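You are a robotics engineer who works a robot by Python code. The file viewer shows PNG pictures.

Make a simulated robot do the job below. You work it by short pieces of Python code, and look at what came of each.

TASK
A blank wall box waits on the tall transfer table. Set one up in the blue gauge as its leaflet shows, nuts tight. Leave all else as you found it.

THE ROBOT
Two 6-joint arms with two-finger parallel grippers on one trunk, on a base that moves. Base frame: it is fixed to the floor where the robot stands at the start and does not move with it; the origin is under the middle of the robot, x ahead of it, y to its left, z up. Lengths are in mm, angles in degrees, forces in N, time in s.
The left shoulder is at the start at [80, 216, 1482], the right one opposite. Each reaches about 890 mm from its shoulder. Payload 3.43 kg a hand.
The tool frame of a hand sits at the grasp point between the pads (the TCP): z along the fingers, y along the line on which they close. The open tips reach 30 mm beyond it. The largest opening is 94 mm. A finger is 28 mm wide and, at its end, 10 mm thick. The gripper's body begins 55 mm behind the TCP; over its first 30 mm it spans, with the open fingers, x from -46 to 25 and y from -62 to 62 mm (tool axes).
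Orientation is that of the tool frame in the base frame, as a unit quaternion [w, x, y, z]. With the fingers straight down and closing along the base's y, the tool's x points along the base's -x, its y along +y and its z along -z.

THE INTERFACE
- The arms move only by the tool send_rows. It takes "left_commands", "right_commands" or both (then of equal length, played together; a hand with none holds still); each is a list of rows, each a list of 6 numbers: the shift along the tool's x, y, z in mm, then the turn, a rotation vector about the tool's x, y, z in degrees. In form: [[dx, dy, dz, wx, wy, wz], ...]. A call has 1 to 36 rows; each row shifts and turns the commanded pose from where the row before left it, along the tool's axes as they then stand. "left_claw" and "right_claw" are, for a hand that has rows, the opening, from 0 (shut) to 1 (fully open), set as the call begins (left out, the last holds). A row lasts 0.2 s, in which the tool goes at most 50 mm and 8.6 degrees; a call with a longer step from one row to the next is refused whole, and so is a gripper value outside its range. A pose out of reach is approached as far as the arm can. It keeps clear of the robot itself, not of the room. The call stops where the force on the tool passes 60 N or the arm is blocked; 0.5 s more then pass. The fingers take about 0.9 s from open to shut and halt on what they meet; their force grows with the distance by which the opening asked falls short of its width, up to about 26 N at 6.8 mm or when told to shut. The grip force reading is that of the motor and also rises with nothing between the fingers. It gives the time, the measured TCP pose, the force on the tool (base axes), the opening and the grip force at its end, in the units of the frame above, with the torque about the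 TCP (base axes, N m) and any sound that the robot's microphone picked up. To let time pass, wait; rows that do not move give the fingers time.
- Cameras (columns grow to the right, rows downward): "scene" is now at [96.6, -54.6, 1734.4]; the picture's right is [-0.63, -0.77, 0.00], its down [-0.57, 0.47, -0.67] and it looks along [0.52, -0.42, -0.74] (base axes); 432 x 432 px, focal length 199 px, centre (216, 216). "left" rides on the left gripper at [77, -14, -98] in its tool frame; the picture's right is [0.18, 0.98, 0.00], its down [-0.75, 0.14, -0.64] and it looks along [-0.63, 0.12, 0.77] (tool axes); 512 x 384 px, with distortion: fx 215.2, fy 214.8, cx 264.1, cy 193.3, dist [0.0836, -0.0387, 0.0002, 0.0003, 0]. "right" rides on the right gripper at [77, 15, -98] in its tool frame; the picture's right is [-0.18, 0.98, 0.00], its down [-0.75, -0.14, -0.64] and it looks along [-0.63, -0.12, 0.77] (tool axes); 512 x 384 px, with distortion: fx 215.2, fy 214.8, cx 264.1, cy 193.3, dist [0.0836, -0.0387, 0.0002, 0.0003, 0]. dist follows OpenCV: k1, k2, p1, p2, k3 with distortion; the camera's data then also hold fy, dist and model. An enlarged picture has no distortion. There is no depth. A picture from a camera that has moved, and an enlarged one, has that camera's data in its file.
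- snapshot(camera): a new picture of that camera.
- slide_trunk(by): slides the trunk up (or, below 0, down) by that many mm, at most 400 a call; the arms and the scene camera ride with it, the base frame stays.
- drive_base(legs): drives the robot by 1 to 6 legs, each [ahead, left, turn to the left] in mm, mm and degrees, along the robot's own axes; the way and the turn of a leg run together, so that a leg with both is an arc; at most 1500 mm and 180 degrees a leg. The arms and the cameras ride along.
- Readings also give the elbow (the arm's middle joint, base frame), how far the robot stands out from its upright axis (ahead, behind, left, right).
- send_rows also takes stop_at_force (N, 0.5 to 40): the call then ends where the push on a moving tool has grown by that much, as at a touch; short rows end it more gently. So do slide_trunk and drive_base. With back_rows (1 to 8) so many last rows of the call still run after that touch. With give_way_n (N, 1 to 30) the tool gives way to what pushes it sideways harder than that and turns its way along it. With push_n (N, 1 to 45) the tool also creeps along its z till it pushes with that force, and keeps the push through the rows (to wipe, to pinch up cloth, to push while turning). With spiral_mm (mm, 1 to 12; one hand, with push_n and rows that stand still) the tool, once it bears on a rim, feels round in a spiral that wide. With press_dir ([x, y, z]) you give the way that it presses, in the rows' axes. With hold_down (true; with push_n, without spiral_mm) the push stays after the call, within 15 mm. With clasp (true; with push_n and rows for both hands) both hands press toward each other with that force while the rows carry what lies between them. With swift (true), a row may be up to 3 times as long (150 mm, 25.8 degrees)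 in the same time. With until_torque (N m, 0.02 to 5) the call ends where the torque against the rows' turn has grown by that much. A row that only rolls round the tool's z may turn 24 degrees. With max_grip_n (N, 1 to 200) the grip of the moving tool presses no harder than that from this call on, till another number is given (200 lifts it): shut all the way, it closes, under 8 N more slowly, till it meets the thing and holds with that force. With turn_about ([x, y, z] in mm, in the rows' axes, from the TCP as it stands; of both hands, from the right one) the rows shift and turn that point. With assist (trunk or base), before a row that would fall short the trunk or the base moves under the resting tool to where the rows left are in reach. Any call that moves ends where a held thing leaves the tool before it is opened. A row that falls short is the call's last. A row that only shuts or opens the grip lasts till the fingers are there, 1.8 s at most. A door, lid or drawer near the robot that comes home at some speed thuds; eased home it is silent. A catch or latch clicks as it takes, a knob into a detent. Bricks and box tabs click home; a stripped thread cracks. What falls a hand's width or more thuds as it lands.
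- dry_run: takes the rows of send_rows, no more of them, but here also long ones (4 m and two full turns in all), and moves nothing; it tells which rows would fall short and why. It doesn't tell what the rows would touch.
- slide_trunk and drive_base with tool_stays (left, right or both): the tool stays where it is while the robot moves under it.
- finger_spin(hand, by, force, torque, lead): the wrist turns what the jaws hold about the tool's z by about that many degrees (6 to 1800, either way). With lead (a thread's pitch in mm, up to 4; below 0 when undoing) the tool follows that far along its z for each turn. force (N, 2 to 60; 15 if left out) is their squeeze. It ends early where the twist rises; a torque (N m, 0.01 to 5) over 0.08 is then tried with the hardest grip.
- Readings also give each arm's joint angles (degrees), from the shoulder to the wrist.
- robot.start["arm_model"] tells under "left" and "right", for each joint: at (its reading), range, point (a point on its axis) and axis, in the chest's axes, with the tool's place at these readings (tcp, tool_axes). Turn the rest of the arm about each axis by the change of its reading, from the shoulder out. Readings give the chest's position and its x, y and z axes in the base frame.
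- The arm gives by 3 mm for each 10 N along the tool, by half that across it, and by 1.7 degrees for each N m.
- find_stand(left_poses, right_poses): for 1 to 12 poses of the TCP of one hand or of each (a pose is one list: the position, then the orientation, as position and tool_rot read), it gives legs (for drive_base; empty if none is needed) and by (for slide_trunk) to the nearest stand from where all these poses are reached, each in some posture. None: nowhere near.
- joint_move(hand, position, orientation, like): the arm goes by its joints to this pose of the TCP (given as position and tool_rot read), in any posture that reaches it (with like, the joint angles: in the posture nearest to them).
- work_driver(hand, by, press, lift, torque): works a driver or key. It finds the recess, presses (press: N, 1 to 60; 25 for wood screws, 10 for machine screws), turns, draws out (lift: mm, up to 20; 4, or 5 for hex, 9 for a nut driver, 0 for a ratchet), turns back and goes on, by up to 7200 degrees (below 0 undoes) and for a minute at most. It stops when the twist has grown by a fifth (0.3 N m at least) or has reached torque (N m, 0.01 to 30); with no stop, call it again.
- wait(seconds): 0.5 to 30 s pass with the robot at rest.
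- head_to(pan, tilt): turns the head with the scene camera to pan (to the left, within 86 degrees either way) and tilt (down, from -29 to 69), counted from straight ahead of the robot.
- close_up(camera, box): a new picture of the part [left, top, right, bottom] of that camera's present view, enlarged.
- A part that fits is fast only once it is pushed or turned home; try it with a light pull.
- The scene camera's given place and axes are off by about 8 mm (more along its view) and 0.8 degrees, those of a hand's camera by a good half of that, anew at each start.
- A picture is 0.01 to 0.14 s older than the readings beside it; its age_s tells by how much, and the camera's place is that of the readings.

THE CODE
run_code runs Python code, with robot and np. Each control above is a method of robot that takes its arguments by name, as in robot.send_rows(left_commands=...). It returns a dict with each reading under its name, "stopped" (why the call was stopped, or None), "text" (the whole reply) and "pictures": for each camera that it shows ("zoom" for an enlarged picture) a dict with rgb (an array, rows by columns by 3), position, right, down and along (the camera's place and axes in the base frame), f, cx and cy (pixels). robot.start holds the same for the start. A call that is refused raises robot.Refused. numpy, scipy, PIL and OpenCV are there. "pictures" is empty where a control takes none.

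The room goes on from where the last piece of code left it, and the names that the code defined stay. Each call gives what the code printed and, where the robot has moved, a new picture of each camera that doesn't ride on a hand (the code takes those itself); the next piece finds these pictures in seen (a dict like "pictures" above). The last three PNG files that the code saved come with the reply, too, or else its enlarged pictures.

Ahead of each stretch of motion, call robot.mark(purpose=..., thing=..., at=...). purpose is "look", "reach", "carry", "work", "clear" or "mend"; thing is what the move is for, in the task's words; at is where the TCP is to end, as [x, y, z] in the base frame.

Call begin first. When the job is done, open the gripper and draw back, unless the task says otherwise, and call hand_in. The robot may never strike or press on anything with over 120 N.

Request:
begin()

```text
The code runs in /workdir/runs/start0.
t: 0.0
left_position: [636.9, -35.9, 1175.6]
left_tool_rot: [0.0, 0.001, 1.0, 0.0]
left_contact_force: [-1.0, 0.8, 0.2]
left_wrist_torque: [0.0, -0.03, 0.01]
left_gripper_width: 94.1
left_gripper_force: 0.2
left_joint angles: [-24.4, 51.3, 0.0, 62.9, 0.0, -114.2, 24.3]
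left_elbow: [359.0, 89.4, 1283.9]
right_position: [289.9, -359.0, 1000.1]
right_tool_rot: [0.0, -0.001, 1.0, 0.0]
right_contact_force: [0.8, 0.8, 0.1]
right_wrist_torque: [-0.01, 0.03, 0.0]
right_gripper_width: 94.2
right_gripper_force: 0.0
right_joint angles: [34.2, -14.5, 0.0, 126.4, 0.0, -111.8, -34.3]
right_elbow: [30.2, -182.7, 1121.9]
trunk travel left (down, up): [-813.0, 27.0]
robot x, y, heading: [-0.6, -1.3, -0.0]
stands out: [688.0, 332.0, 308.0, 420.0]
chest position: [0.3, -0.2, 1481.2]
chest axes: [[1.0, 0.0, -0.0002], [0.0, 1.0, 0.0001], [0.0002, -0.0001, 1.0]]
head pan, tilt: [-39.4, 48.0]
at 0 s; pictures: scene
```

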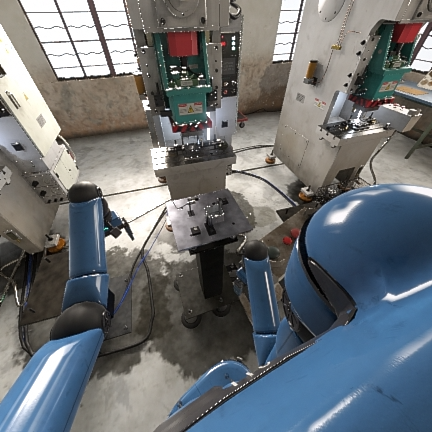

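```python
print(robot.start.keys())
print(robot.start['text'])
print(robot.start['arm_model'])
from PIL import Image
def save(p,name):
    Image.fromarray(np.asarray(p['rgb']).astype(np.uint8)).save(name)
r=robot.close_up(camera='scene',box=[160,175,260,275])
print(r['text'])
print({k:v for k,v in r['pictures']['zoom'].items() if k!='rgb'}, r['pictures']['zoom']['rgb'].shape)
save(r['pictures']['zoom'],'z0.png')
for c in ['left','right']:
    r=robot.snapshot(camera=c); save(r['pictures'][c],c+'.png')
```

```text
dict_keys(['stopped', 'text', 't', 'left_position', 'left_tool_rot', 'left_contact_force', 'left_wrist_torque', 'left_gripper_width', 'left_gripper_force', 'left_joint angles', 'left_elbow', 'right_position', 'right_tool_rot', 'right_contact_force', 'right_wrist_torque', 'right_gripper_width', 'right_gripper_force', 'right_joint angles', 'right_elbow', 'trunk travel left (down, up)', 'robot x, y, heading', 'stands out', 'chest position', 'chest axes', 'head pan, tilt', 'pictures', 'arm_model'])
t: 0.0
left_position: [636.9, -35.9, 1175.6]
left_tool_rot: [0.0, 0.001, 1.0, 0.0]
left_contact_force: [-1.0, 0.8, 0.2]
left_wrist_torque: [0.0, -0.03, 0.01]
left_gripper_width: 94.1
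left_gripper_force: 0.2
left_joint angles: [-24.4, 51.3, 0.0, 62.9, 0.0, -114.2, 24.3]
left_elbow: [359.0, 89.4, 1283.9]
right_position: [289.9, -359.0, 1000.1]
right_tool_rot: [0.0, -0.001, 1.0, 0.0]
right_contact_force: [0.8, 0.8, 0.1]
right_wrist_torque: [-0.01, 0.03, 0.0]
right_gripper_width: 94.2
right_gripper_force: 0.0
right_joint angles: [34.2, -14.5, 0.0, 126.4, 0.0, -111.8, -34.3]
right_elbow: [30.2, -182.7, 1121.9]
trunk travel left (down, up): [-813.0, 27.0]
robot x, y, heading: [-0.6, -1.3, -0.0]
stands out: [688.0, 332.0, 308.0, 420.0]
chest position: [0.3, -0.2, 1481.2]
chest axes: [[1.0, 0.0, -0.0002], [0.0, 1.0, 0.0001], [0.0002, -0.0001, 1.0]]
head pan, tilt: [-39.4, 48.0]
{'left': {'at': [-24.36, 51.34, 0.0, 62.87, 0.0, -114.21, 24.34], 'range': [[-107.0, 107.0], [-66.0, 124.0], [0.0, 0.0], [2.0, 147.0], [-164.0, 164.0], [-115.0, 115.0], [-172.0, 172.0]], 'point': [[79.7, 215.8, 102.1], [79.7, 215.7, 0.2], [157.0, 180.7, -67.7], [358.6, 89.5, -197.2], [456.9, 45.0, -189.3], [636.3, -36.2, -100.7], [636.3, -36.2, -170.7]], 'axis': [[-0.0002, 0.0001, 1.0], [-0.4124, -0.911, 0.0], [0.0, 0.0, 0.0], [-0.4124, -0.911, 0.0], [-0.8308, 0.3761, -0.4103], [-0.4124, -0.911, -0.0001], [-0.0004, 0.0001, 1.0]], 'slides': [False, False, False, False, False, False, False], 'tcp': [636.3, -36.2, -305.7], 'tool_axes': [[-1.0, 0.0002, -0.0004], [0.0002, 1.0, -0.0001], [0.0004, -0.0001, -1.0]]}, 'right': {'at': [34.19, -14.54, 0.0, 126.35, -0.02, -111.79, -34.27], 'range': [[-107.0, 107.0], [-66.0, 124.0], [0.0, 0.0], [2.0, 147.0], [-164.0, 164.0], [-115.0, 115.0], [-172.0, 172.0]], 'point': [[79.7, -215.5, 102.1], [79.7, -215.5, 0.2], [57.1, -200.2, -105.0], [34.1, -184.5, -359.9], [123.5, -245.3, -356.5], [289.3, -357.9, -276.2], [289.4, -358.0, -346.2]], 'axis': [[0.0002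, -0.0001, -1.0], [-0.562, -0.8272, -0.0001], [0.0, 0.0, 0.0], [-0.562, -0.8272, -0.0001], [0.7679, -0.5217, 0.3717], [-0.5621, -0.8271, 0.0003], [0.0003, -0.0006, -1.0]], 'slides': [False, False, False, False, False, False, False], 'tcp': [289.4, -358.1, -481.2], 'tool_axes': [[-1.0, -0.0011, -0.0003], [-0.0011, 1.0, -0.0006], [0.0003, -0.0006, -1.0]]}}
4.32 times; it has an f, cx and cy of its own
{'position': array([  96.6,  -54.6, 1734.4]), 'right': array([-6.347e-01, -7.727e-01,  1.000e-04]), 'down': array([-0.5748,  0.472 , -0.6685]), 'along': array([ 0.5165, -0.4243, -0.7438]), 'f': 861.1, 'cx': 241.9, 'cy': 177.1, 'age_s': 0.042} (432, 432, 3)
at 0 s; pictures: z0.png, left.png, right.png
```

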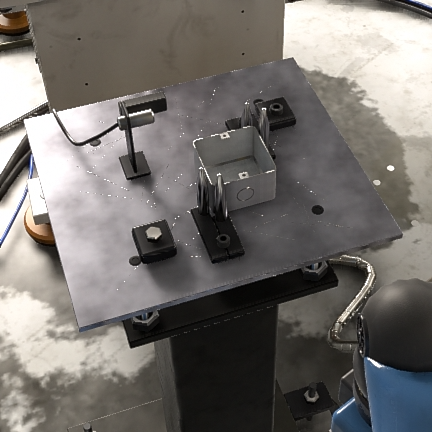

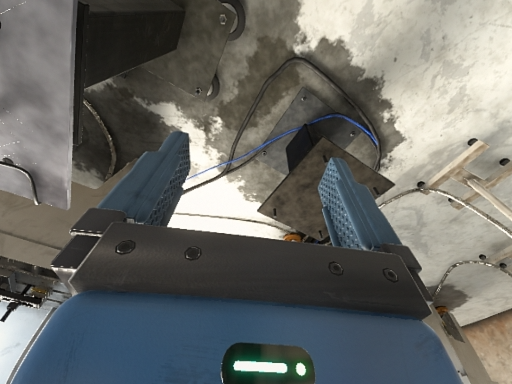

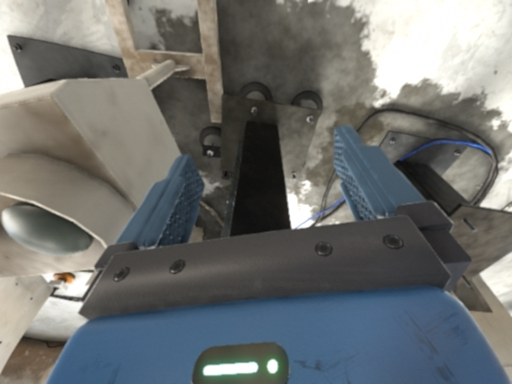

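```python
def cu(box,name,cam='scene'):
    r=robot.close_up(camera=cam,box=box)
    p=r['pictures']['zoom']; save(p,name); return p
a=cu([0,0,216,216],'a.png'); b=cu([216,0,432,216],'b.png'); c=cu([120,40,280,200],'c.png')
```

```text
at 0 s; pictures: a.png, b.png, c.png
```

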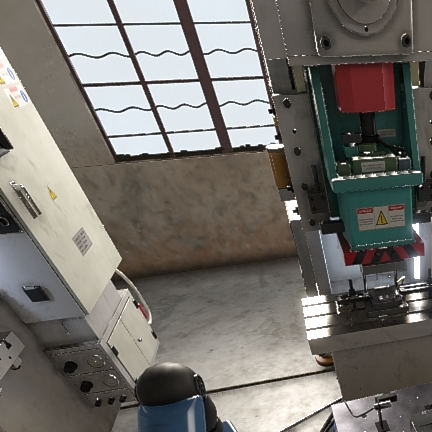

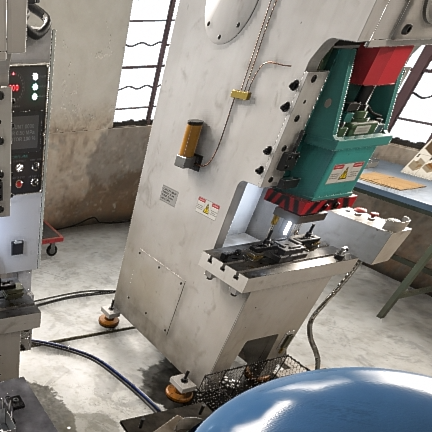

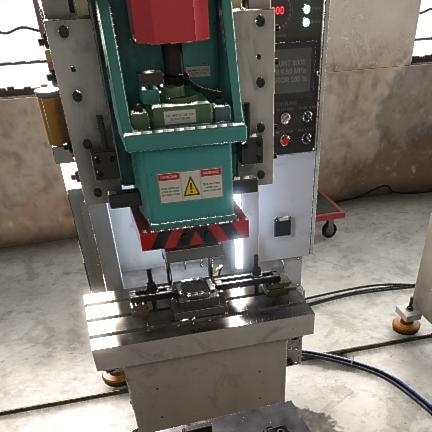

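```python
robot.mark(purpose='look',thing='blue gauge',at=[289.9,-359,1000.1])
r=robot.head_to(pan=-86,tilt=25)
print(r['text'])
```

```text
t: 1.5
left_position: [636.9, -36.0, 1175.6]
left_tool_rot: [0.0, 0.001, 1.0, 0.0]
left_contact_force: [0.2, 0.2, -0.9]
left_wrist_torque: [0.01, -0.01, -0.02]
left_gripper_width: 94.1
left_gripper_force: 0.0
left_joint angles: [-24.4, 51.3, 0.0, 62.9, 0.0, -114.2, 24.3]
left_elbow: [359.0, 89.4, 1283.9]
right_position: [289.8, -359.0, 1000.1]
right_tool_rot: [0.0, -0.001, 1.0, 0.0]
right_contact_force: [-0.5, 0.6, -0.1]
right_wrist_torque: [0.0, -0.02, 0.03]
right_gripper_width: 94.2
right_gripper_force: 0.0
right_joint angles: [34.2, -14.5, 0.0, 126.4, 0.0, -111.8, -34.3]
right_elbow: [30.2, -182.7, 1121.9]
trunk travel left (down, up): [-813.0, 27.0]
robot x, y, heading: [-0.6, -1.3, -0.0]
stands out: [688.0, 332.0, 308.0, 420.0]
chest position: [0.2, -0.2, 1481.2]
chest axes: [[1.0, 0.0, -0.0001], [0.0, 1.0, 0.0001], [0.0001, -0.0001, 1.0]]
head pan, tilt: [-85.8, 25.1]
at 2 s; pictures: scene
```

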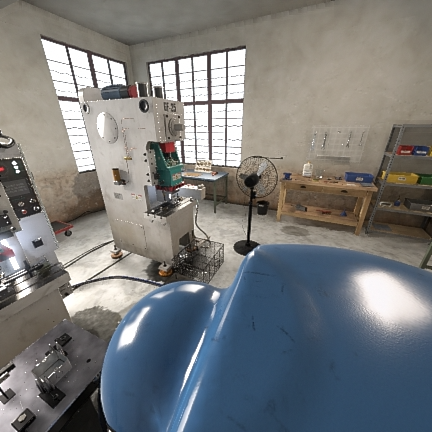

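```python
a=cu([170,140,242,212],'a.png'); b=cu([275,120,385,230],'b.png'); c=cu([352,120,432,240],'c.png')
print({k:v for k,v in a.items() if k!='rgb'})
```

```text
{'position': array([  37.6, -101.5, 1772.4]), 'right': array([-9.973e-01, -7.290e-02,  1.000e-04]), 'down': array([-0.0311,  0.4231, -0.9055]), 'along': array([ 0.066 , -0.9031, -0.4242]), 'f': 1196.0, 'cx': 276.0, 'cy': 456.0, 'age_s': 0.023}
at 2 s; pictures: a.png, b.png, c.png
```

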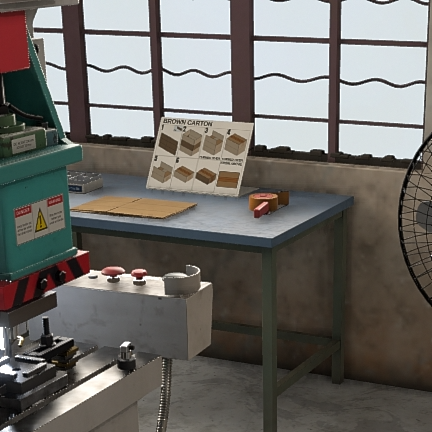

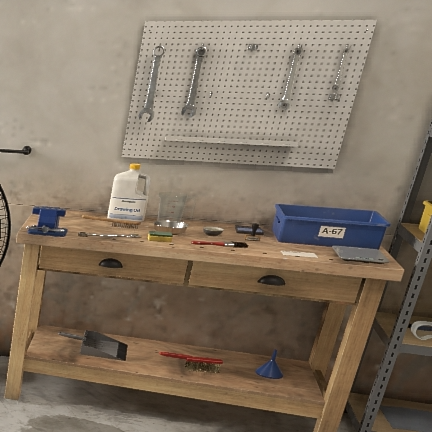

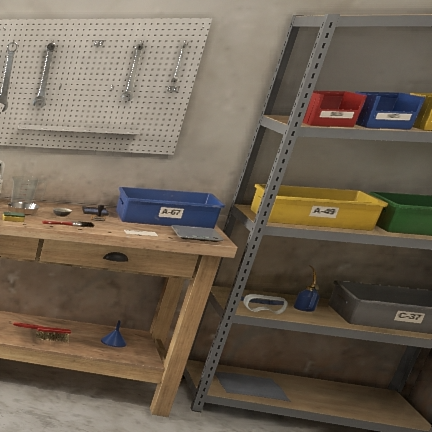

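```python
r=robot.head_to(pan=75,tilt=25)
print(r['head pan, tilt'])
```

```text
[75.0, 25.0]
at 4 s; pictures: scene
```

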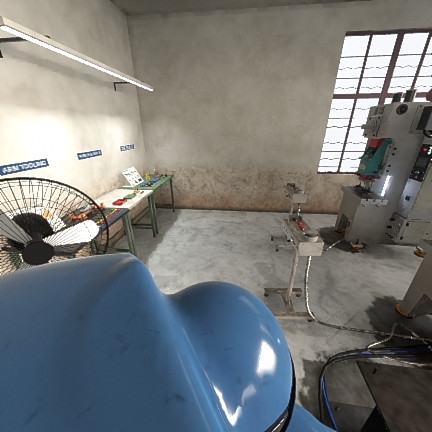

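```python
a=cu([105,140,177,212],'a.png'); b=cu([70,140,160,230],'b.png'); c=cu([0,140,120,260],'c.png')
print({k:v for k,v in a.items() if k!='rgb'})
S1=seen['scene']
```

```text
{'position': array([  56.6,   98. , 1772.6]), 'right': array([ 9.660e-01, -2.584e-01, -2.000e-04]), 'down': array([-0.1095, -0.4087, -0.9061]), 'along': array([ 0.234 ,  0.8753, -0.4231]), 'f': 1196.0, 'cx': 666.0, 'cy': 456.0, 'age_s': 0.04}
at 4 s; pictures: a.png, b.png, c.png
```

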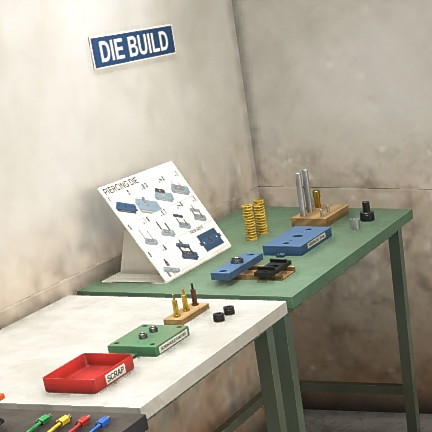

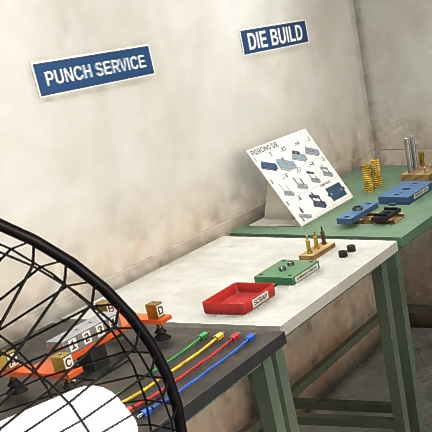

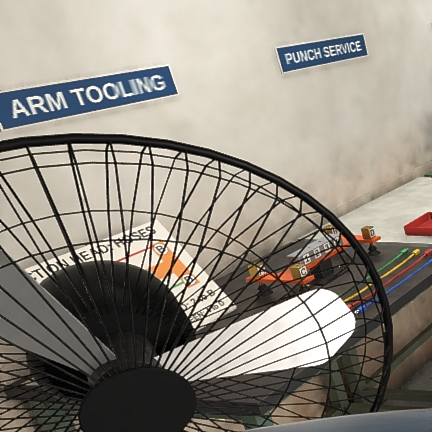

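```python
a=cu([240,160,400,320],'a.png'); b=cu([300,300,432,432],'b.png'); c=cu([0,170,140,310],'c.png')
```

```text
at 4 s; pictures: a.png, b.png, c.png
```

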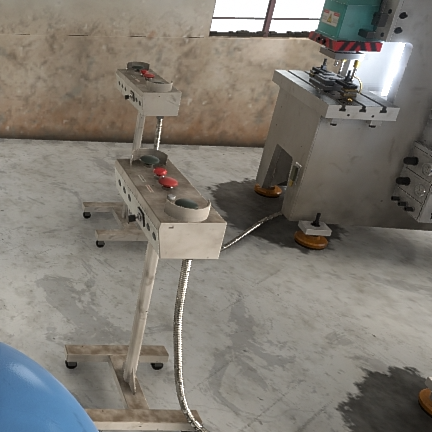

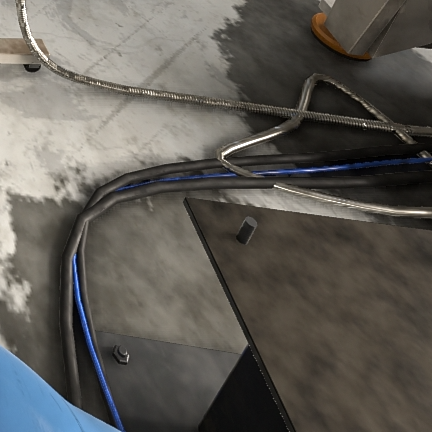

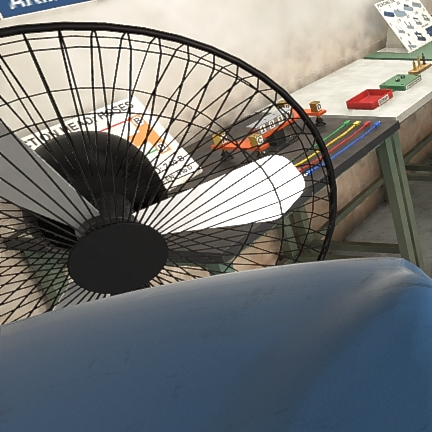

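```python
import cv2
from scipy.spatial.transform import Rotation as Rot
S0=robot.start['pictures']['scene']
Z0=dict(position=np.array([96.6,-54.6,1734.4]),right=np.array([-0.6347,-0.7727,0.0001]),down=np.array([-0.5748,0.472,-0.6685]),along=np.array([0.5165,-0.4243,-0.7438]),f=861.1,cx=241.9,cy=177.1)
def ray(p,u,v):
    if 'dist' in p and p.get('dist') is not None:
        K=np.array([[p['f'],0,p['cx']],[0,p.get('fy',p['f']),p['cy']],[0,0,1]])
        x,y=cv2.undistortPoints(np.array([[[u,v]]],float),K,np.array(p['dist'],float))[0,0]
    else:
        x=(u-p['cx'])/p['f']; y=(v-p['cy'])/p.get('fy',p['f'])
    d=np.array(p['along'])+x*np.array(p['right'])+y*np.array(p['down'])
    return np.array(p['position'],float),d/np.linalg.norm(d)
def onz(p,u,v,z):
    o,d=ray(p,u,v); return o+d*(z-o[2])/d[2]
def tri(*obs):
    A=np.zeros((3,3));b=np.zeros(3);rs=[]
    for p,u,v in obs:
        o,d=ray(p,u,v);M=np.eye(3)-np.outer(d,d);A+=M;b+=M@o;rs.append((M,o))
    X=np.linalg.solve(A,b); return X,[round(float(np.linalg.norm(M@(X-o))),1) for M,o in rs]
def proj(p,X):
    X=np.atleast_2d(X)-np.array(p['position'])
    z=X@np.array(p['along']);x=X@np.array(p['right'])/z;y=X@np.array(p['down'])/z
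    if 'dist' in p and p.get('dist') is not None:
        k1,k2,p1,p2,k3=p['dist'];r2=x*x+y*y;k=1+k1*r2+k2*r2**2+k3*r2**3
        x,y=x*k+2*p1*x*y+p2*(r2+2*x*x),y*k+p1*(r2+2*y*y)+2*p2*x*y
    return np.stack([p['f']*x+p['cx'],p.get('fy',p['f'])*y+p['cy']],1)
def save(p,name,s=2):
    im=Image.fromarray(np.asarray(p['rgb']).astype(np.uint8))
    im.resize((im.width*s,im.height*s),Image.BICUBIC).save(name)
np.set_printoptions(precision=1,suppress=True)
robot.mark(purpose='look',thing='wall box',at=[289.9,-359,1000.1])
r=robot.head_to(pan=-20,tilt=50)
S2=robot.snapshot(camera='scene')['pictures']['scene']
c=proj(S2,onz(Z0,232,170,980))[0];print(c)
B2=cu([int(c[0])-24,int(c[1])-24,int(c[0])+24,int(c[1])+24],'a.png')
T2=cu([int(c[0])-60,int(c[1])-50,int(c[0])+50,int(c[1])+60],'b.png')
L0=robot.snapshot(camera='left')['pictures']['left'];save(L0,'c.png')
print({k:v for k,v in L0.items() if k!='rgb'})
```

```text
[265.6 212.7]
{'position': array([ 560.2,  -49.8, 1272.3]), 'right': array([-0.2,  1. ,  0. ]), 'down': array([0.8, 0.1, 0.6]), 'along': array([ 0.6,  0.1, -0.8]), 'f': 215.2, 'cx': 264.1, 'cy': 193.3, 'fy': 214.8, 'dist': array([ 0.1, -0. ,  0. ,  0. ,  0. ]), 'model': 'radial', 'age_s': 0.049}
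at 7 s; pictures: scene, a.png, b.png, c.png
```

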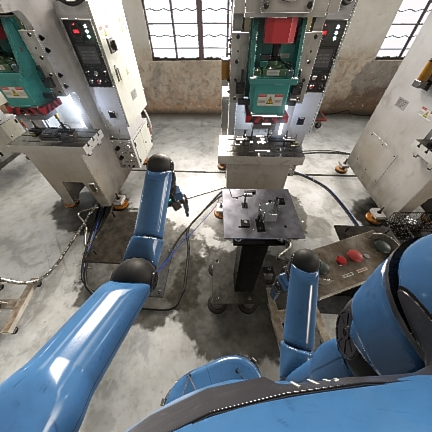

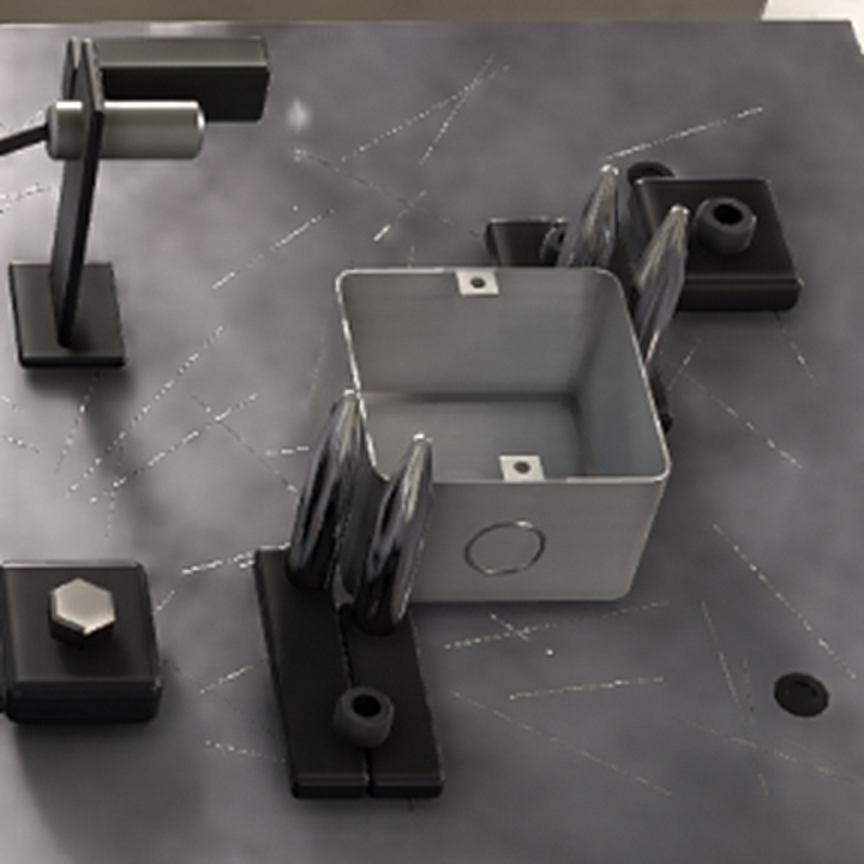

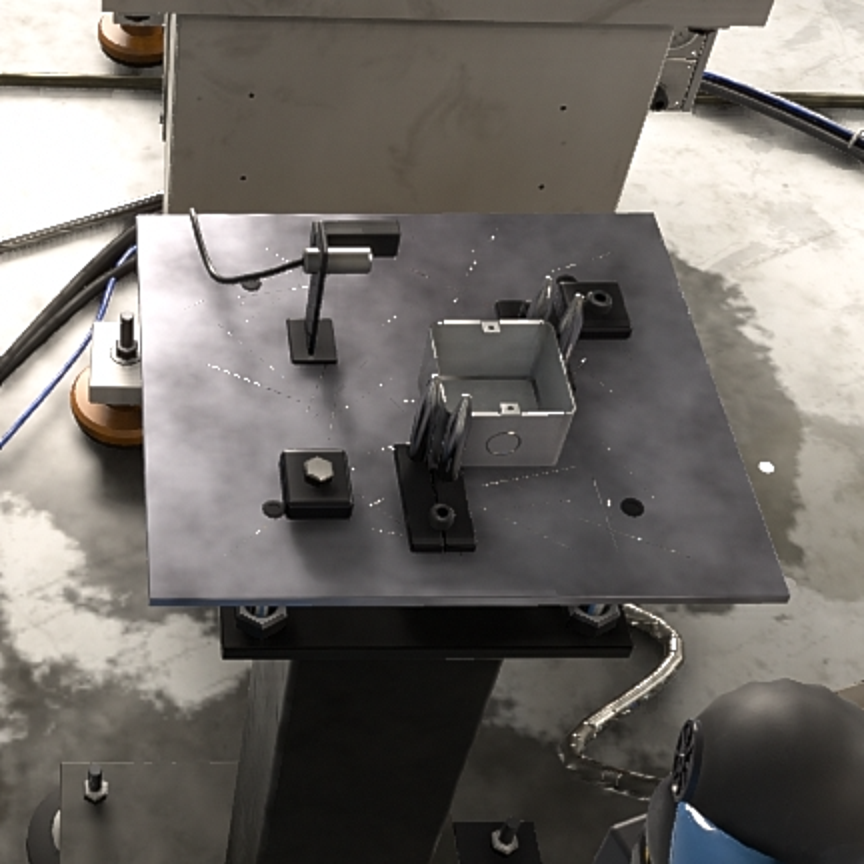

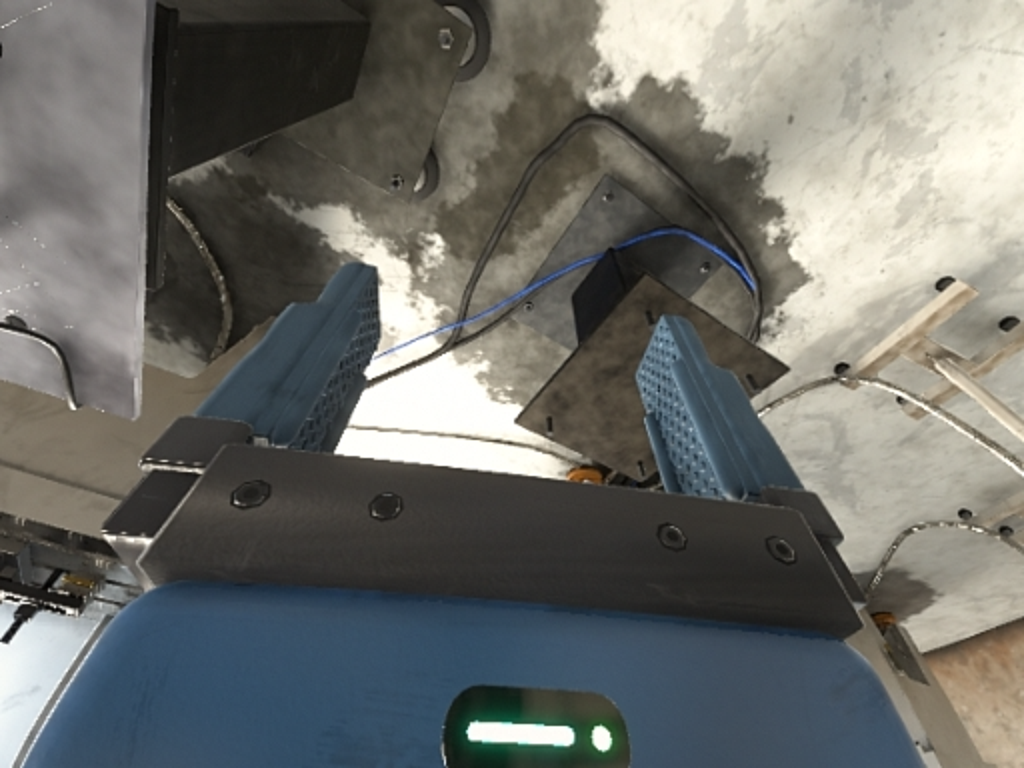

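```python
X,e=tri((T2,137/2,214/2),(L0,134/2,417/2));print(X,e)
X2,e=tri((T2,251/2,284/2),(L0,14/2,322/2));print(X2,e)
zt=X[2]
for n,uv in dict(fl=(137,214),fr=(654,213),nr=(790,596),nl=(149,598)).items(): print(n,onz(T2,uv[0]/2,uv[1]/2,zt))
print('bottom near', onz(B2,420/2,601/2,zt),onz(B2,620/2,599/2,zt))
for h in (40,45,50,55,60):
    P=[onz(B2,u/2,v/2,zt+h) for u,v in [(334,270),(612,268),(674,481),(378,482)]]
    print(h,P,[round(np.linalg.norm(P[i]-P[(i+1)%4]),1) for i in range(4)],np.mean(P,0))
```

```text
[ 888.8 -344.8  977.2] [10.9, 10.9]
[ 800.5 -397.4  973.5] [11.4, 11.4]
fl [ 873.6 -343.8  977.2]
fr [ 749.8 -688.7  977.2]
nr [ 443.9 -580.8  977.2]
nl [ 568.4 -233.3  977.2]
bottom near [ 591.8 -451.8  977.2] [ 574.1 -502.5  977.2]
40 [array([ 677.2, -463.6, 1017.2]), array([ 651.8, -535.8, 1017.2]), array([ 579.1, -511.2, 1017.2]), array([ 605.1, -438.3, 1017.2])] [np.float64(76.5), np.float64(76.8), np.float64(77.4), np.float64(76.4)] [ 628.3 -487.2 1017.2]
45 [array([ 673.2, -460.6, 1022.2]), array([ 648. , -532.3, 1022.2]), array([ 575.8, -507.8, 1022.2]), array([ 601.6, -435.4, 1022.2])] [np.float64(76.0), np.float64(76.3), np.float64(76.8), np.float64(75.8)] [ 624.7 -484.  1022.2]
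50 [array([ 669.2, -457.5, 1027.2]), array([ 644.2, -528.7, 1027.2]), array([ 572.5, -504.4, 1027.2]), array([ 598.2, -432.6, 1027.2])] [np.float64(75.5), np.float64(75.7), np.float64(76.3), np.float64(75.3)] [ 621.  -480.8 1027.2]
55 [array([ 665.2, -454.5, 1032.2]), array([ 640.4, -525.2, 1032.2]), array([ 569.2, -501. , 1032.2]), array([ 594.7, -429.7, 1032.2])] [np.float64(74.9), np.float64(75.2), np.float64(75.7), np.float64(74.8)] [ 617.4 -477.6 1032.2]
60 [array([ 661.3, -451.4, 1037.2]), array([ 636.6, -521.6, 1037.2]), array([ 565.9, -497.6, 1037.2]), array([ 591.2, -426.8, 1037.2])] [np.float64(74.4), np.float64(74.7), np.float64(75.2), np.float64(74.2)] [ 613.8 -474.4 1037.2]
at 7 s; pictures: none, as the robot has not moved
```

```python
from scipy.spatial.transform import Slerp
from scipy.interpolate import CubicSpline, PchipInterpolator
ST=dict(r)
def upd(r):
    for k,v in r.items():
        if k not in('pictures',): ST[k]=v
    return r
def q2R(q): return Rot.from_quat([q[1],q[2],q[3],q[0]])
def R2q(R):
    q=R.as_quat(); return [float(q[3]),float(q[0]),float(q[1]),float(q[2])]
def pose(h): return np.array(ST[h+'_position'],float), q2R(ST[h+'_tool_rot'])
RD=Rot.from_matrix(np.array([[-1,0,0],[0,1,0],[0,0,-1.]]))
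def down(yaw,pitch=0,roll=0):
    # pitch>0: fingers lean ahead (away from robot)
    return Rot.from_euler('z',yaw,degrees=True)*Rot.from_euler('y',-pitch,degrees=True)*Rot.from_euler('x',roll,degrees=True)*RD
def path(h,wps,step=35,ang=7,n=None,blend=25,start=None,ease=True):
    p0,R0=start if start else pose(h)
    P=[p0];Rs=[R0]
    for w in wps:
        P.append(np.array(w[0],float) if w[0] is not None else P[-1]);Rs.append(w[1] if w[1] is not None else Rs[-1])
    c=[max(np.linalg.norm(P[i+1]-P[i])/step,np.degrees((Rs[i].inv()*Rs[i+1]).magnitude())/ang,1e-3) for i in range(len(P)-1)]
    s=np.r_[0,np.cumsum(c)];sl=Slerp(s,Rot.concatenate(Rs));P=np.array(P)
    def lin(t): return np.array([np.interp(t,s,P[:,k]) for k in range(3)])
    def pos(t):
        for i in range(1,len(P)-1):
            la=np.linalg.norm(P[i]-P[i-1]);lb=np.linalg.norm(P[i+1]-P[i])
            if la<1e-6 or lb<1e-6 or blend<=0: continue
            a=min(blend/la,.5)*c[i-1];b=min(blend/lb,.5)*c[i]
            if s[i]-a<t<s[i]+b:
                u=.5*(t-(s[i]-a))/a if t<s[i] else .5+.5*(t-s[i])/b
                return (1-u)**2*lin(s[i]-a)+2*u*(1-u)*P[i]+u*u*lin(s[i]+b)
        return lin(t)
    if n is None:
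        n=int(np.ceil(s[-1]+(1 if ease and s[-1]>2 else 0)))
    w=np.ones(n)
    if ease and n>=4 and n>=s[-1]+1: w[0]=w[-1]=.5
    ts=np.cumsum(w)/w.sum()*s[-1];ts[-1]=s[-1]
    rows=[];p,R=p0,R0
    for t in ts:
        pn,Rn=pos(t),sl(min(t,s[-1]))
        rows.append([float(x) for x in np.r_[R.inv().apply(pn-p),(R.inv()*Rn).as_rotvec(degrees=True)]]);p,R=pn,Rn
    return rows
def yawof(R):
    y=R.apply([0,1,0]); return np.degrees(np.arctan2(-y[0],y[1]))
def rep(h,r=None):
    p,R=pose(h)
    print(h,'t',ST['t'],'stop',ST.get('stopped'),'p',p,'yaw %.1f'%yawof(R),'z',np.round(R.apply([0,0,1]),3).tolist(),'F',ST[h+'_contact_force'],'T',ST[h+'_wrist_torque'],'w',ST[h+'_gripper_width'],'g',ST[h+'_gripper_force'],'j',ST[h+'_joint angles'])
    if r is not None:
        known=('t:','left_','right_','trunk travel','robot x','stands out','chest','head pan')
        for l in r['text'].split('\n'):
            if not l.startswith(known) or 'mean' in l: print('  >>',l)
def go(h,wps,claw=None,step=35,ang=7,n=None,blend=25,hold=0,**kw):
    rows=path(h,wps,step,ang,n,blend)+[[0]*6]*hold
    while rows:
        a={h+'_commands':rows[:36]};rows=rows[36:]
        if claw is not None: a[h+'_claw']=claw
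        r=upd(robot.send_rows(**a,**kw))
        if r['stopped']: break
    rep(h,r);return r
def dry(h,wps,**kw):
    rows=path(h,wps,**kw); r=robot.dry_run(**{h+'_commands':rows}); print(len(rows),r['text']);return r
def snap(c,name=None,s=2):
    p=robot.snapshot(camera=c)['pictures'][c]
    if name: save(p,name,s)
    return p
dry('right',[([440,-420,1100],down(-10)),([621,-481,1120],down(-19.5))],blend=60)
```

```text
12 right hand would fall short: row 2, 3, 4, 5, 6, 7 (row 2: joint 5 at its end (1 is at the shoulder); short by 21.0 mm and 1.0 degrees; another posture of the arm reaches the last pose; with assist the robot looks for a place from which the rows are in reach)
at 7 s; pictures: scene
```

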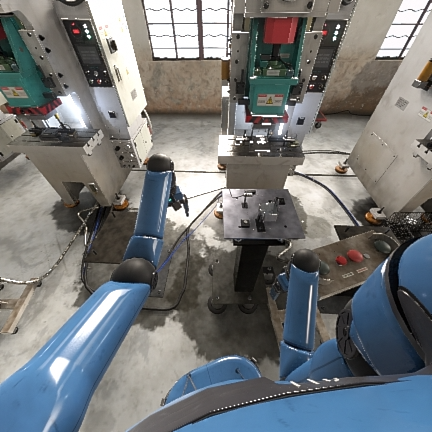

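```python
W=[([420,-410,1095],down(-15,16)),([618,-480,1110],down(-19.5))]
r=dry('right',W,blend=60)
if 'fall short' not in r['text']:
    robot.mark(purpose='reach',thing='blank wall box',at=[621,-481,1030])
    go('right',W,blend=60)
    H1=snap('right','a.png')
```

```text
12 every row is in reach
right t 9.4 stop None p [ 619.  -480.8 1110.4] yaw -19.3 z [-0.003, 0.005, -1.0] F [-0.5, -0.1, -0.4] T [-0.02, -0.01, -0.01] w 94.2 g 0.0 j [26.2, 46.0, 0.0, 61.4, 0.2, -107.6, -6.8]
  >> right joints allow a turn about the tool's z of: [170.0, -160.0]
at 9 s; pictures: scene, a.png
```

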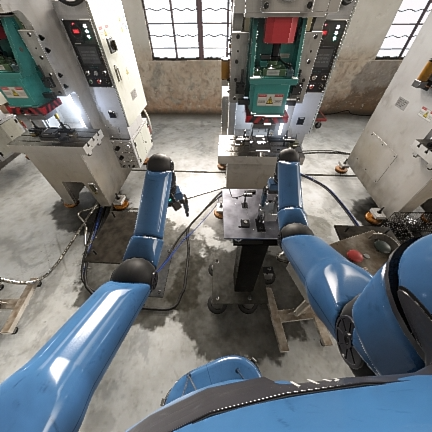

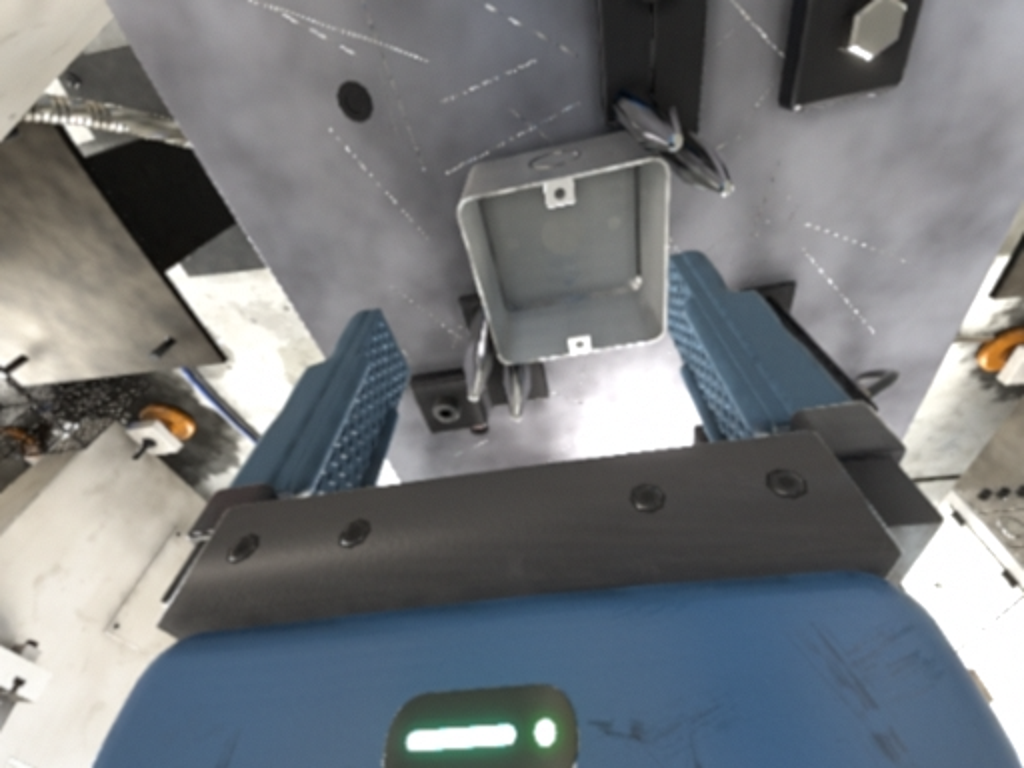

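```python
HZ=cu([215,40,385,215],'a.png','right');print(HZ['rgb'].shape)
print('lug near',tri((H1,560/2,194/2),(B2,521/2,467/2)))
print('lug far',tri((H1,579.5/2,344/2),(B2,478/2,283/2)))
print('pin left',tri((H1,727/2,190/2),(B2,350/2,393/2)))
print('pin right',tri((H1,474/2,399/2),(B2,680/2,209/2)))
for z in (1015,1020,1025,1030):
    a,b=onz(H1,280,97,z),onz(H1,289.7,172,z);print(z,a,b,np.linalg.norm(a-b),(a+b)/2)
```

```text
(384, 512, 3)
lug near (array([ 590.5, -459.1, 1037.8]), [8.4, 8.4])
lug far (array([ 639.9, -473.9, 1055.9]), [8.5, 8.5])
pin left (array([ 602.8, -412.8, 1074.1]), [8.0, 8.0])
pin right (array([ 638. , -527.4, 1064.4]), [9.1, 9.1])
1015 [ 604.1 -456.1 1015. ] [ 676.7 -481.6 1015. ] 76.97023434453506 [ 640.4 -468.9 1015. ]
1020 [ 602.7 -455.7 1020. ] [ 673.4 -480.6 1020. ] 74.9803110160828 [ 638.1 -468.1 1020. ]
1025 [ 601.3 -455.3 1025. ] [ 670.1 -479.5 1025. ] 72.99038768763042 [ 635.7 -467.4 1025. ]
1030 [ 599.9 -454.9 1030. ] [ 666.9 -478.5 1030. ] 71.00046435917824 [ 633.4 -466.7 1030. ]
at 9 s; pictures: a.png
```

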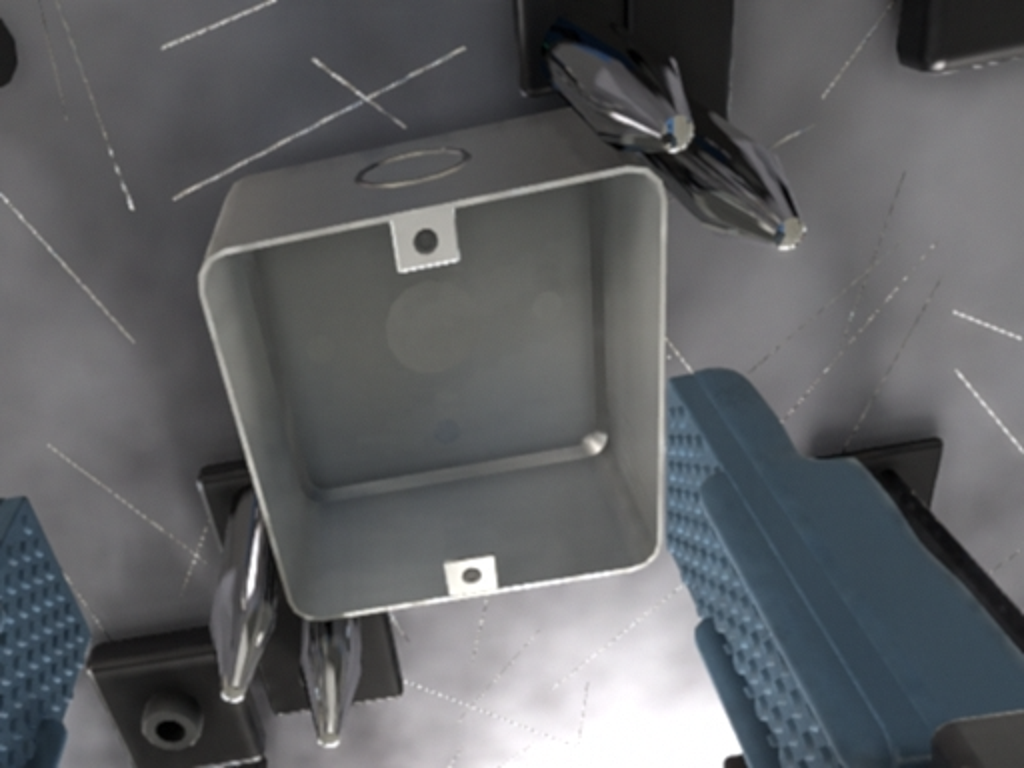

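```python
def line_int(a,b,c,d):
    l1=np.cross([*a,1],[*b,1]);l2=np.cross([*c,1],[*d,1]);x=np.cross(l1,l2);return x[:2]/x[2]
top=((240,244),(610,169));rt=((667,215),(665,530));bt=((630,573),(335,616));lf=((284,592),(203,305))
C=[line_int(*top,*rt),line_int(*rt,*bt),line_int(*bt,*lf),line_int(*lf,*top)]
for z in (1035,1040,1045,1050,1055):
    P=np.array([onz(HZ,u/2,v/2,z) for u,v in C])
    Q=[onz(B2,u/2,v/2,z) for u,v in [(332,269),(614,267),(675,482),(377,483)]]
    print(z,np.array([np.linalg.norm(P[i]-P[(i+1)%4]) for i in range(4)]),np.array([np.linalg.norm(Q[i]-Q[(i+1)%4]) for i in range(4)]),P.mean(0),np.mean(Q,0),'lugs',np.linalg.norm(onz(HZ,425/2,241/2,z)-onz(HZ,471/2,576/2,z)).round(1),np.linalg.norm(onz(B2,521/2,467/2,z)-onz(B2,478/2,283/2,z)).round(1))
print([np.degrees(np.arctan2(*(P[(i+1)%4]-P[i])[[1,0]])).round(1) for i in range(4)])
z=1044;P=np.array([onz(HZ,u/2,v/2,z) for u,v in C]);c=P.mean(0);Rz=Rot.from_euler('z',-19.5,degrees=True)
for zp in (1060,1065,1070,1075):
    print(zp,[Rz.inv().apply(onz(HZ,u/2,v/2,zp)-c) for u,v in [(680,133),(791,233),(232,695),(328,742)]])
```

```text
1035 [80.8 81.4 79.9 80.4] [75.7 75.6 75.9 75.2] [ 631.1 -465.9 1035. ] [ 615.3 -475.8 1035. ] lugs 69.6 64.7
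1040 [78.5 79.1 77.6 78. ] [75.2 75.  75.4 74.6] [ 628.8 -465.2 1040. ] [ 611.7 -472.6 1040. ] lugs 67.6 64.2
1045 [76.1 76.7 75.3 75.7] [74.6 74.5 74.8 74.1] [ 626.4 -464.5 1045. ] [ 608.1 -469.4 1045. ] lugs 65.6 63.7
1050 [73.8 74.4 73.  73.4] [74.1 74.  74.3 73.6] [ 624.1 -463.8 1050. ] [ 604.4 -466.1 1050. ] lugs 63.6 63.3
1055 [71.5 72.  70.7 71.1] [73.5 73.4 73.7 73. ] [ 621.7 -463.  1055. ] [ 600.8 -462.9 1055. ] lugs 61.6 62.8
[np.float64(-18.8), np.float64(-109.9), np.float64(160.5), np.float64(70.7)]
1060 [array([-45.1,  35.5,  16. ]), array([-29. ,  51.7,  16. ]), array([ 42. , -51.1,  16. ]), array([ 58.5, -34.6,  16. ])]
1065 [array([-46.3,  34.2,  21. ]), array([-30.7,  49.8,  21. ]), array([ 37.8, -49.5,  21. ]), array([ 53.8, -33.6,  21. ])]
1070 [array([-47.5,  32.8,  26. ]), array([-32.5,  47.9,  26. ]), array([ 33.7, -47.9,  26. ]), array([ 49.1, -32.5,  26. ])]
1075 [array([-48.7,  31.5,  31. ]), array([-34.2,  46.1,  31. ]), array([ 29.6, -46.3,  31. ]), array([ 44.4, -31.5,  31. ])]
at 9 s; pictures: none, as the robot has not moved
```

```python
robot.mark(purpose='reach',thing='blank wall box',at=[624.5,-464,1054])
r=go('right',[([624,-464,1092],down(-19.4)),([624,-464,1054],None)],step=20,blend=8,stop_at_force=10)
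H2=snap('right','a.png')
if not r['stopped']:
    r=upd(robot.send_rows(right_commands=[[0]*6],right_claw=0));rep('right',r)
    H3=snap('right','b.png')
```

```text
right t 12.3 stop None p [ 623.4 -464.  1054.7] yaw -19.3 z [0.005, -0.007, -1.0] F [0.7, 0.4, -0.2] T [0.03, -0.02, -0.01] w 94.2 g 0.0 j [24.4, 43.4, 0.0, 56.0, -0.2, -99.0, -5.1]
  >> right joints allow a turn about the tool's z of: [170.0, -160.0]
right t 13.6 stop None p [ 622.7 -462.3 1054.6] yaw -19.3 z [0.006, -0.003, -1.0] F [-1.1, -0.3, 2.1] T [0.06, -0.18, 0.01] w 74.4 g 26.2 j [24.5, 43.6, 0.0, 55.8, 0.0, -99.1, -5.1]
  >> left_mean force: [-0.15, -0.1, 0.11]
  >> right_mean force: [-0.47, -0.06, 1.39]
  >> right joints allow a turn about the tool's z of: [170.0, -160.0]
at 14 s; pictures: scene, a.png, b.png
```

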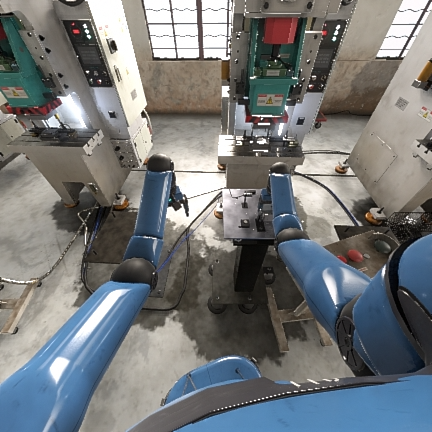

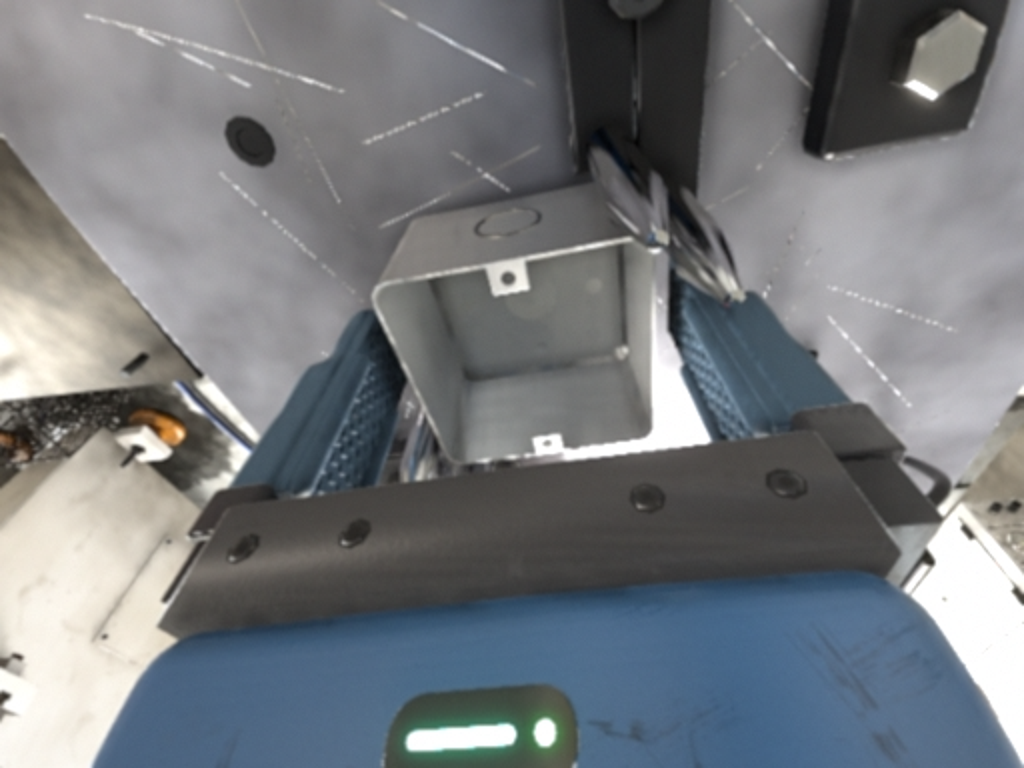

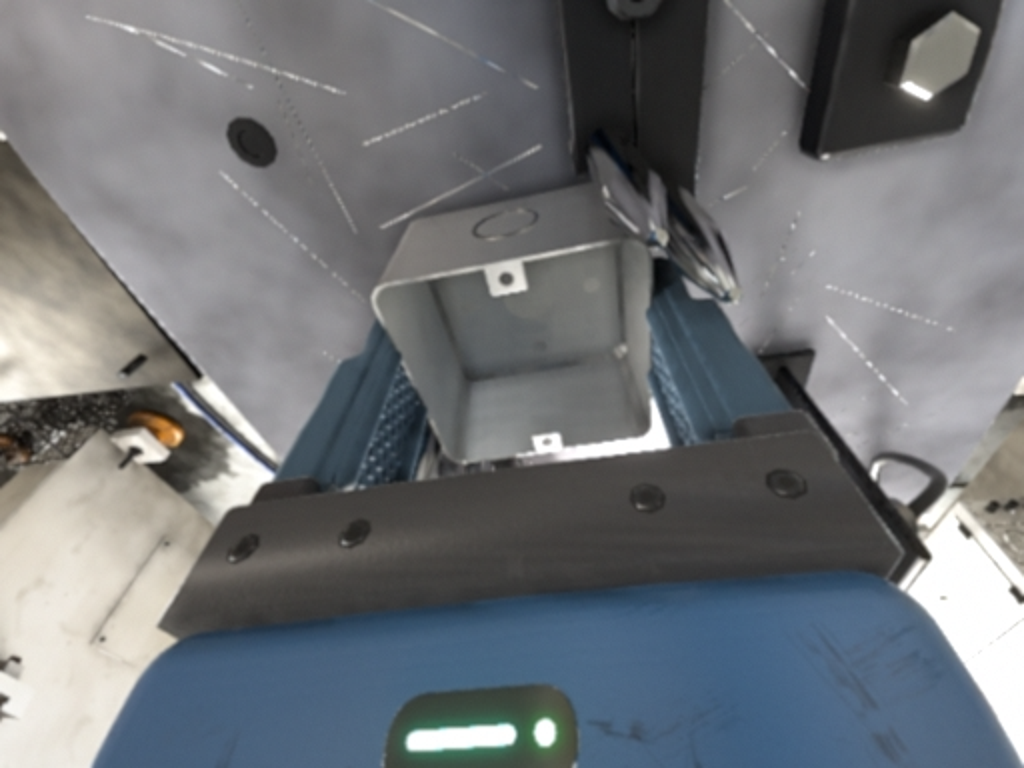

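```python
print('lug near',tri((H1,560/2,194/2),(H2,508/2,278/2)),'far',tri((H1,579.5/2,344/2),(H2,548/2,443/2)))
def go2(wl,wr,step=35,ang=7,blend=40,dry_only=False,**kw):
    n=max(len(path('left',wl,step,ang,blend=blend)),len(path('right',wr,step,ang,blend=blend)))
    a=path('left',wl,step,ang,n,blend);b=path('right',wr,step,ang,n,blend)
    d=robot.dry_run(left_commands=a,right_commands=b);print(n,d['text'])
    if dry_only or 'fall short' in d['text']: return None
    r=upd(robot.send_rows(left_commands=a,right_commands=b,**kw));rep('left');rep('right',r);return r
robot.mark(purpose='carry',thing='blank wall box',at=[430,-280,1130])
p,R=pose('right')
r=go2([([430,240,1130],down(0,22))],[(p+[0,0,105],None),([520,-380,1158],down(-12,16)),([430,-280,1130],down(0,22))],step=28,blend=20)
H4=snap('right','a.png')
```

```text
lug near (array([ 593.5, -452.4, 1056.2]), [1.1, 1.1]) far (array([ 650.9, -472.4, 1055.6]), [1.0, 1.0])
15 left hand would fall short: row 1, 2, 3, 4, 5, 6, 7, 8, 9, 10, 11, 12, 13, 14, 15 (row 1: joint 5 at its end (1 is at the shoulder); short by 4.0 mm and 0.0 degrees; another posture of the arm reaches the last pose; with assist the robot looks for a place from which the rows are in reach)
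right hand would fall short: row 5, 6, 7, 8, 9, 10, 11, 12, 13, 14, 15 (row 5: joint 5 at its end (1 is at the shoulder); short by 6.0 mm and 0.0 degrees; another posture of the arm reaches the last pose; with assist the robot looks for a place from which the rows are in reach)
at 14 s; pictures: scene, a.png
```

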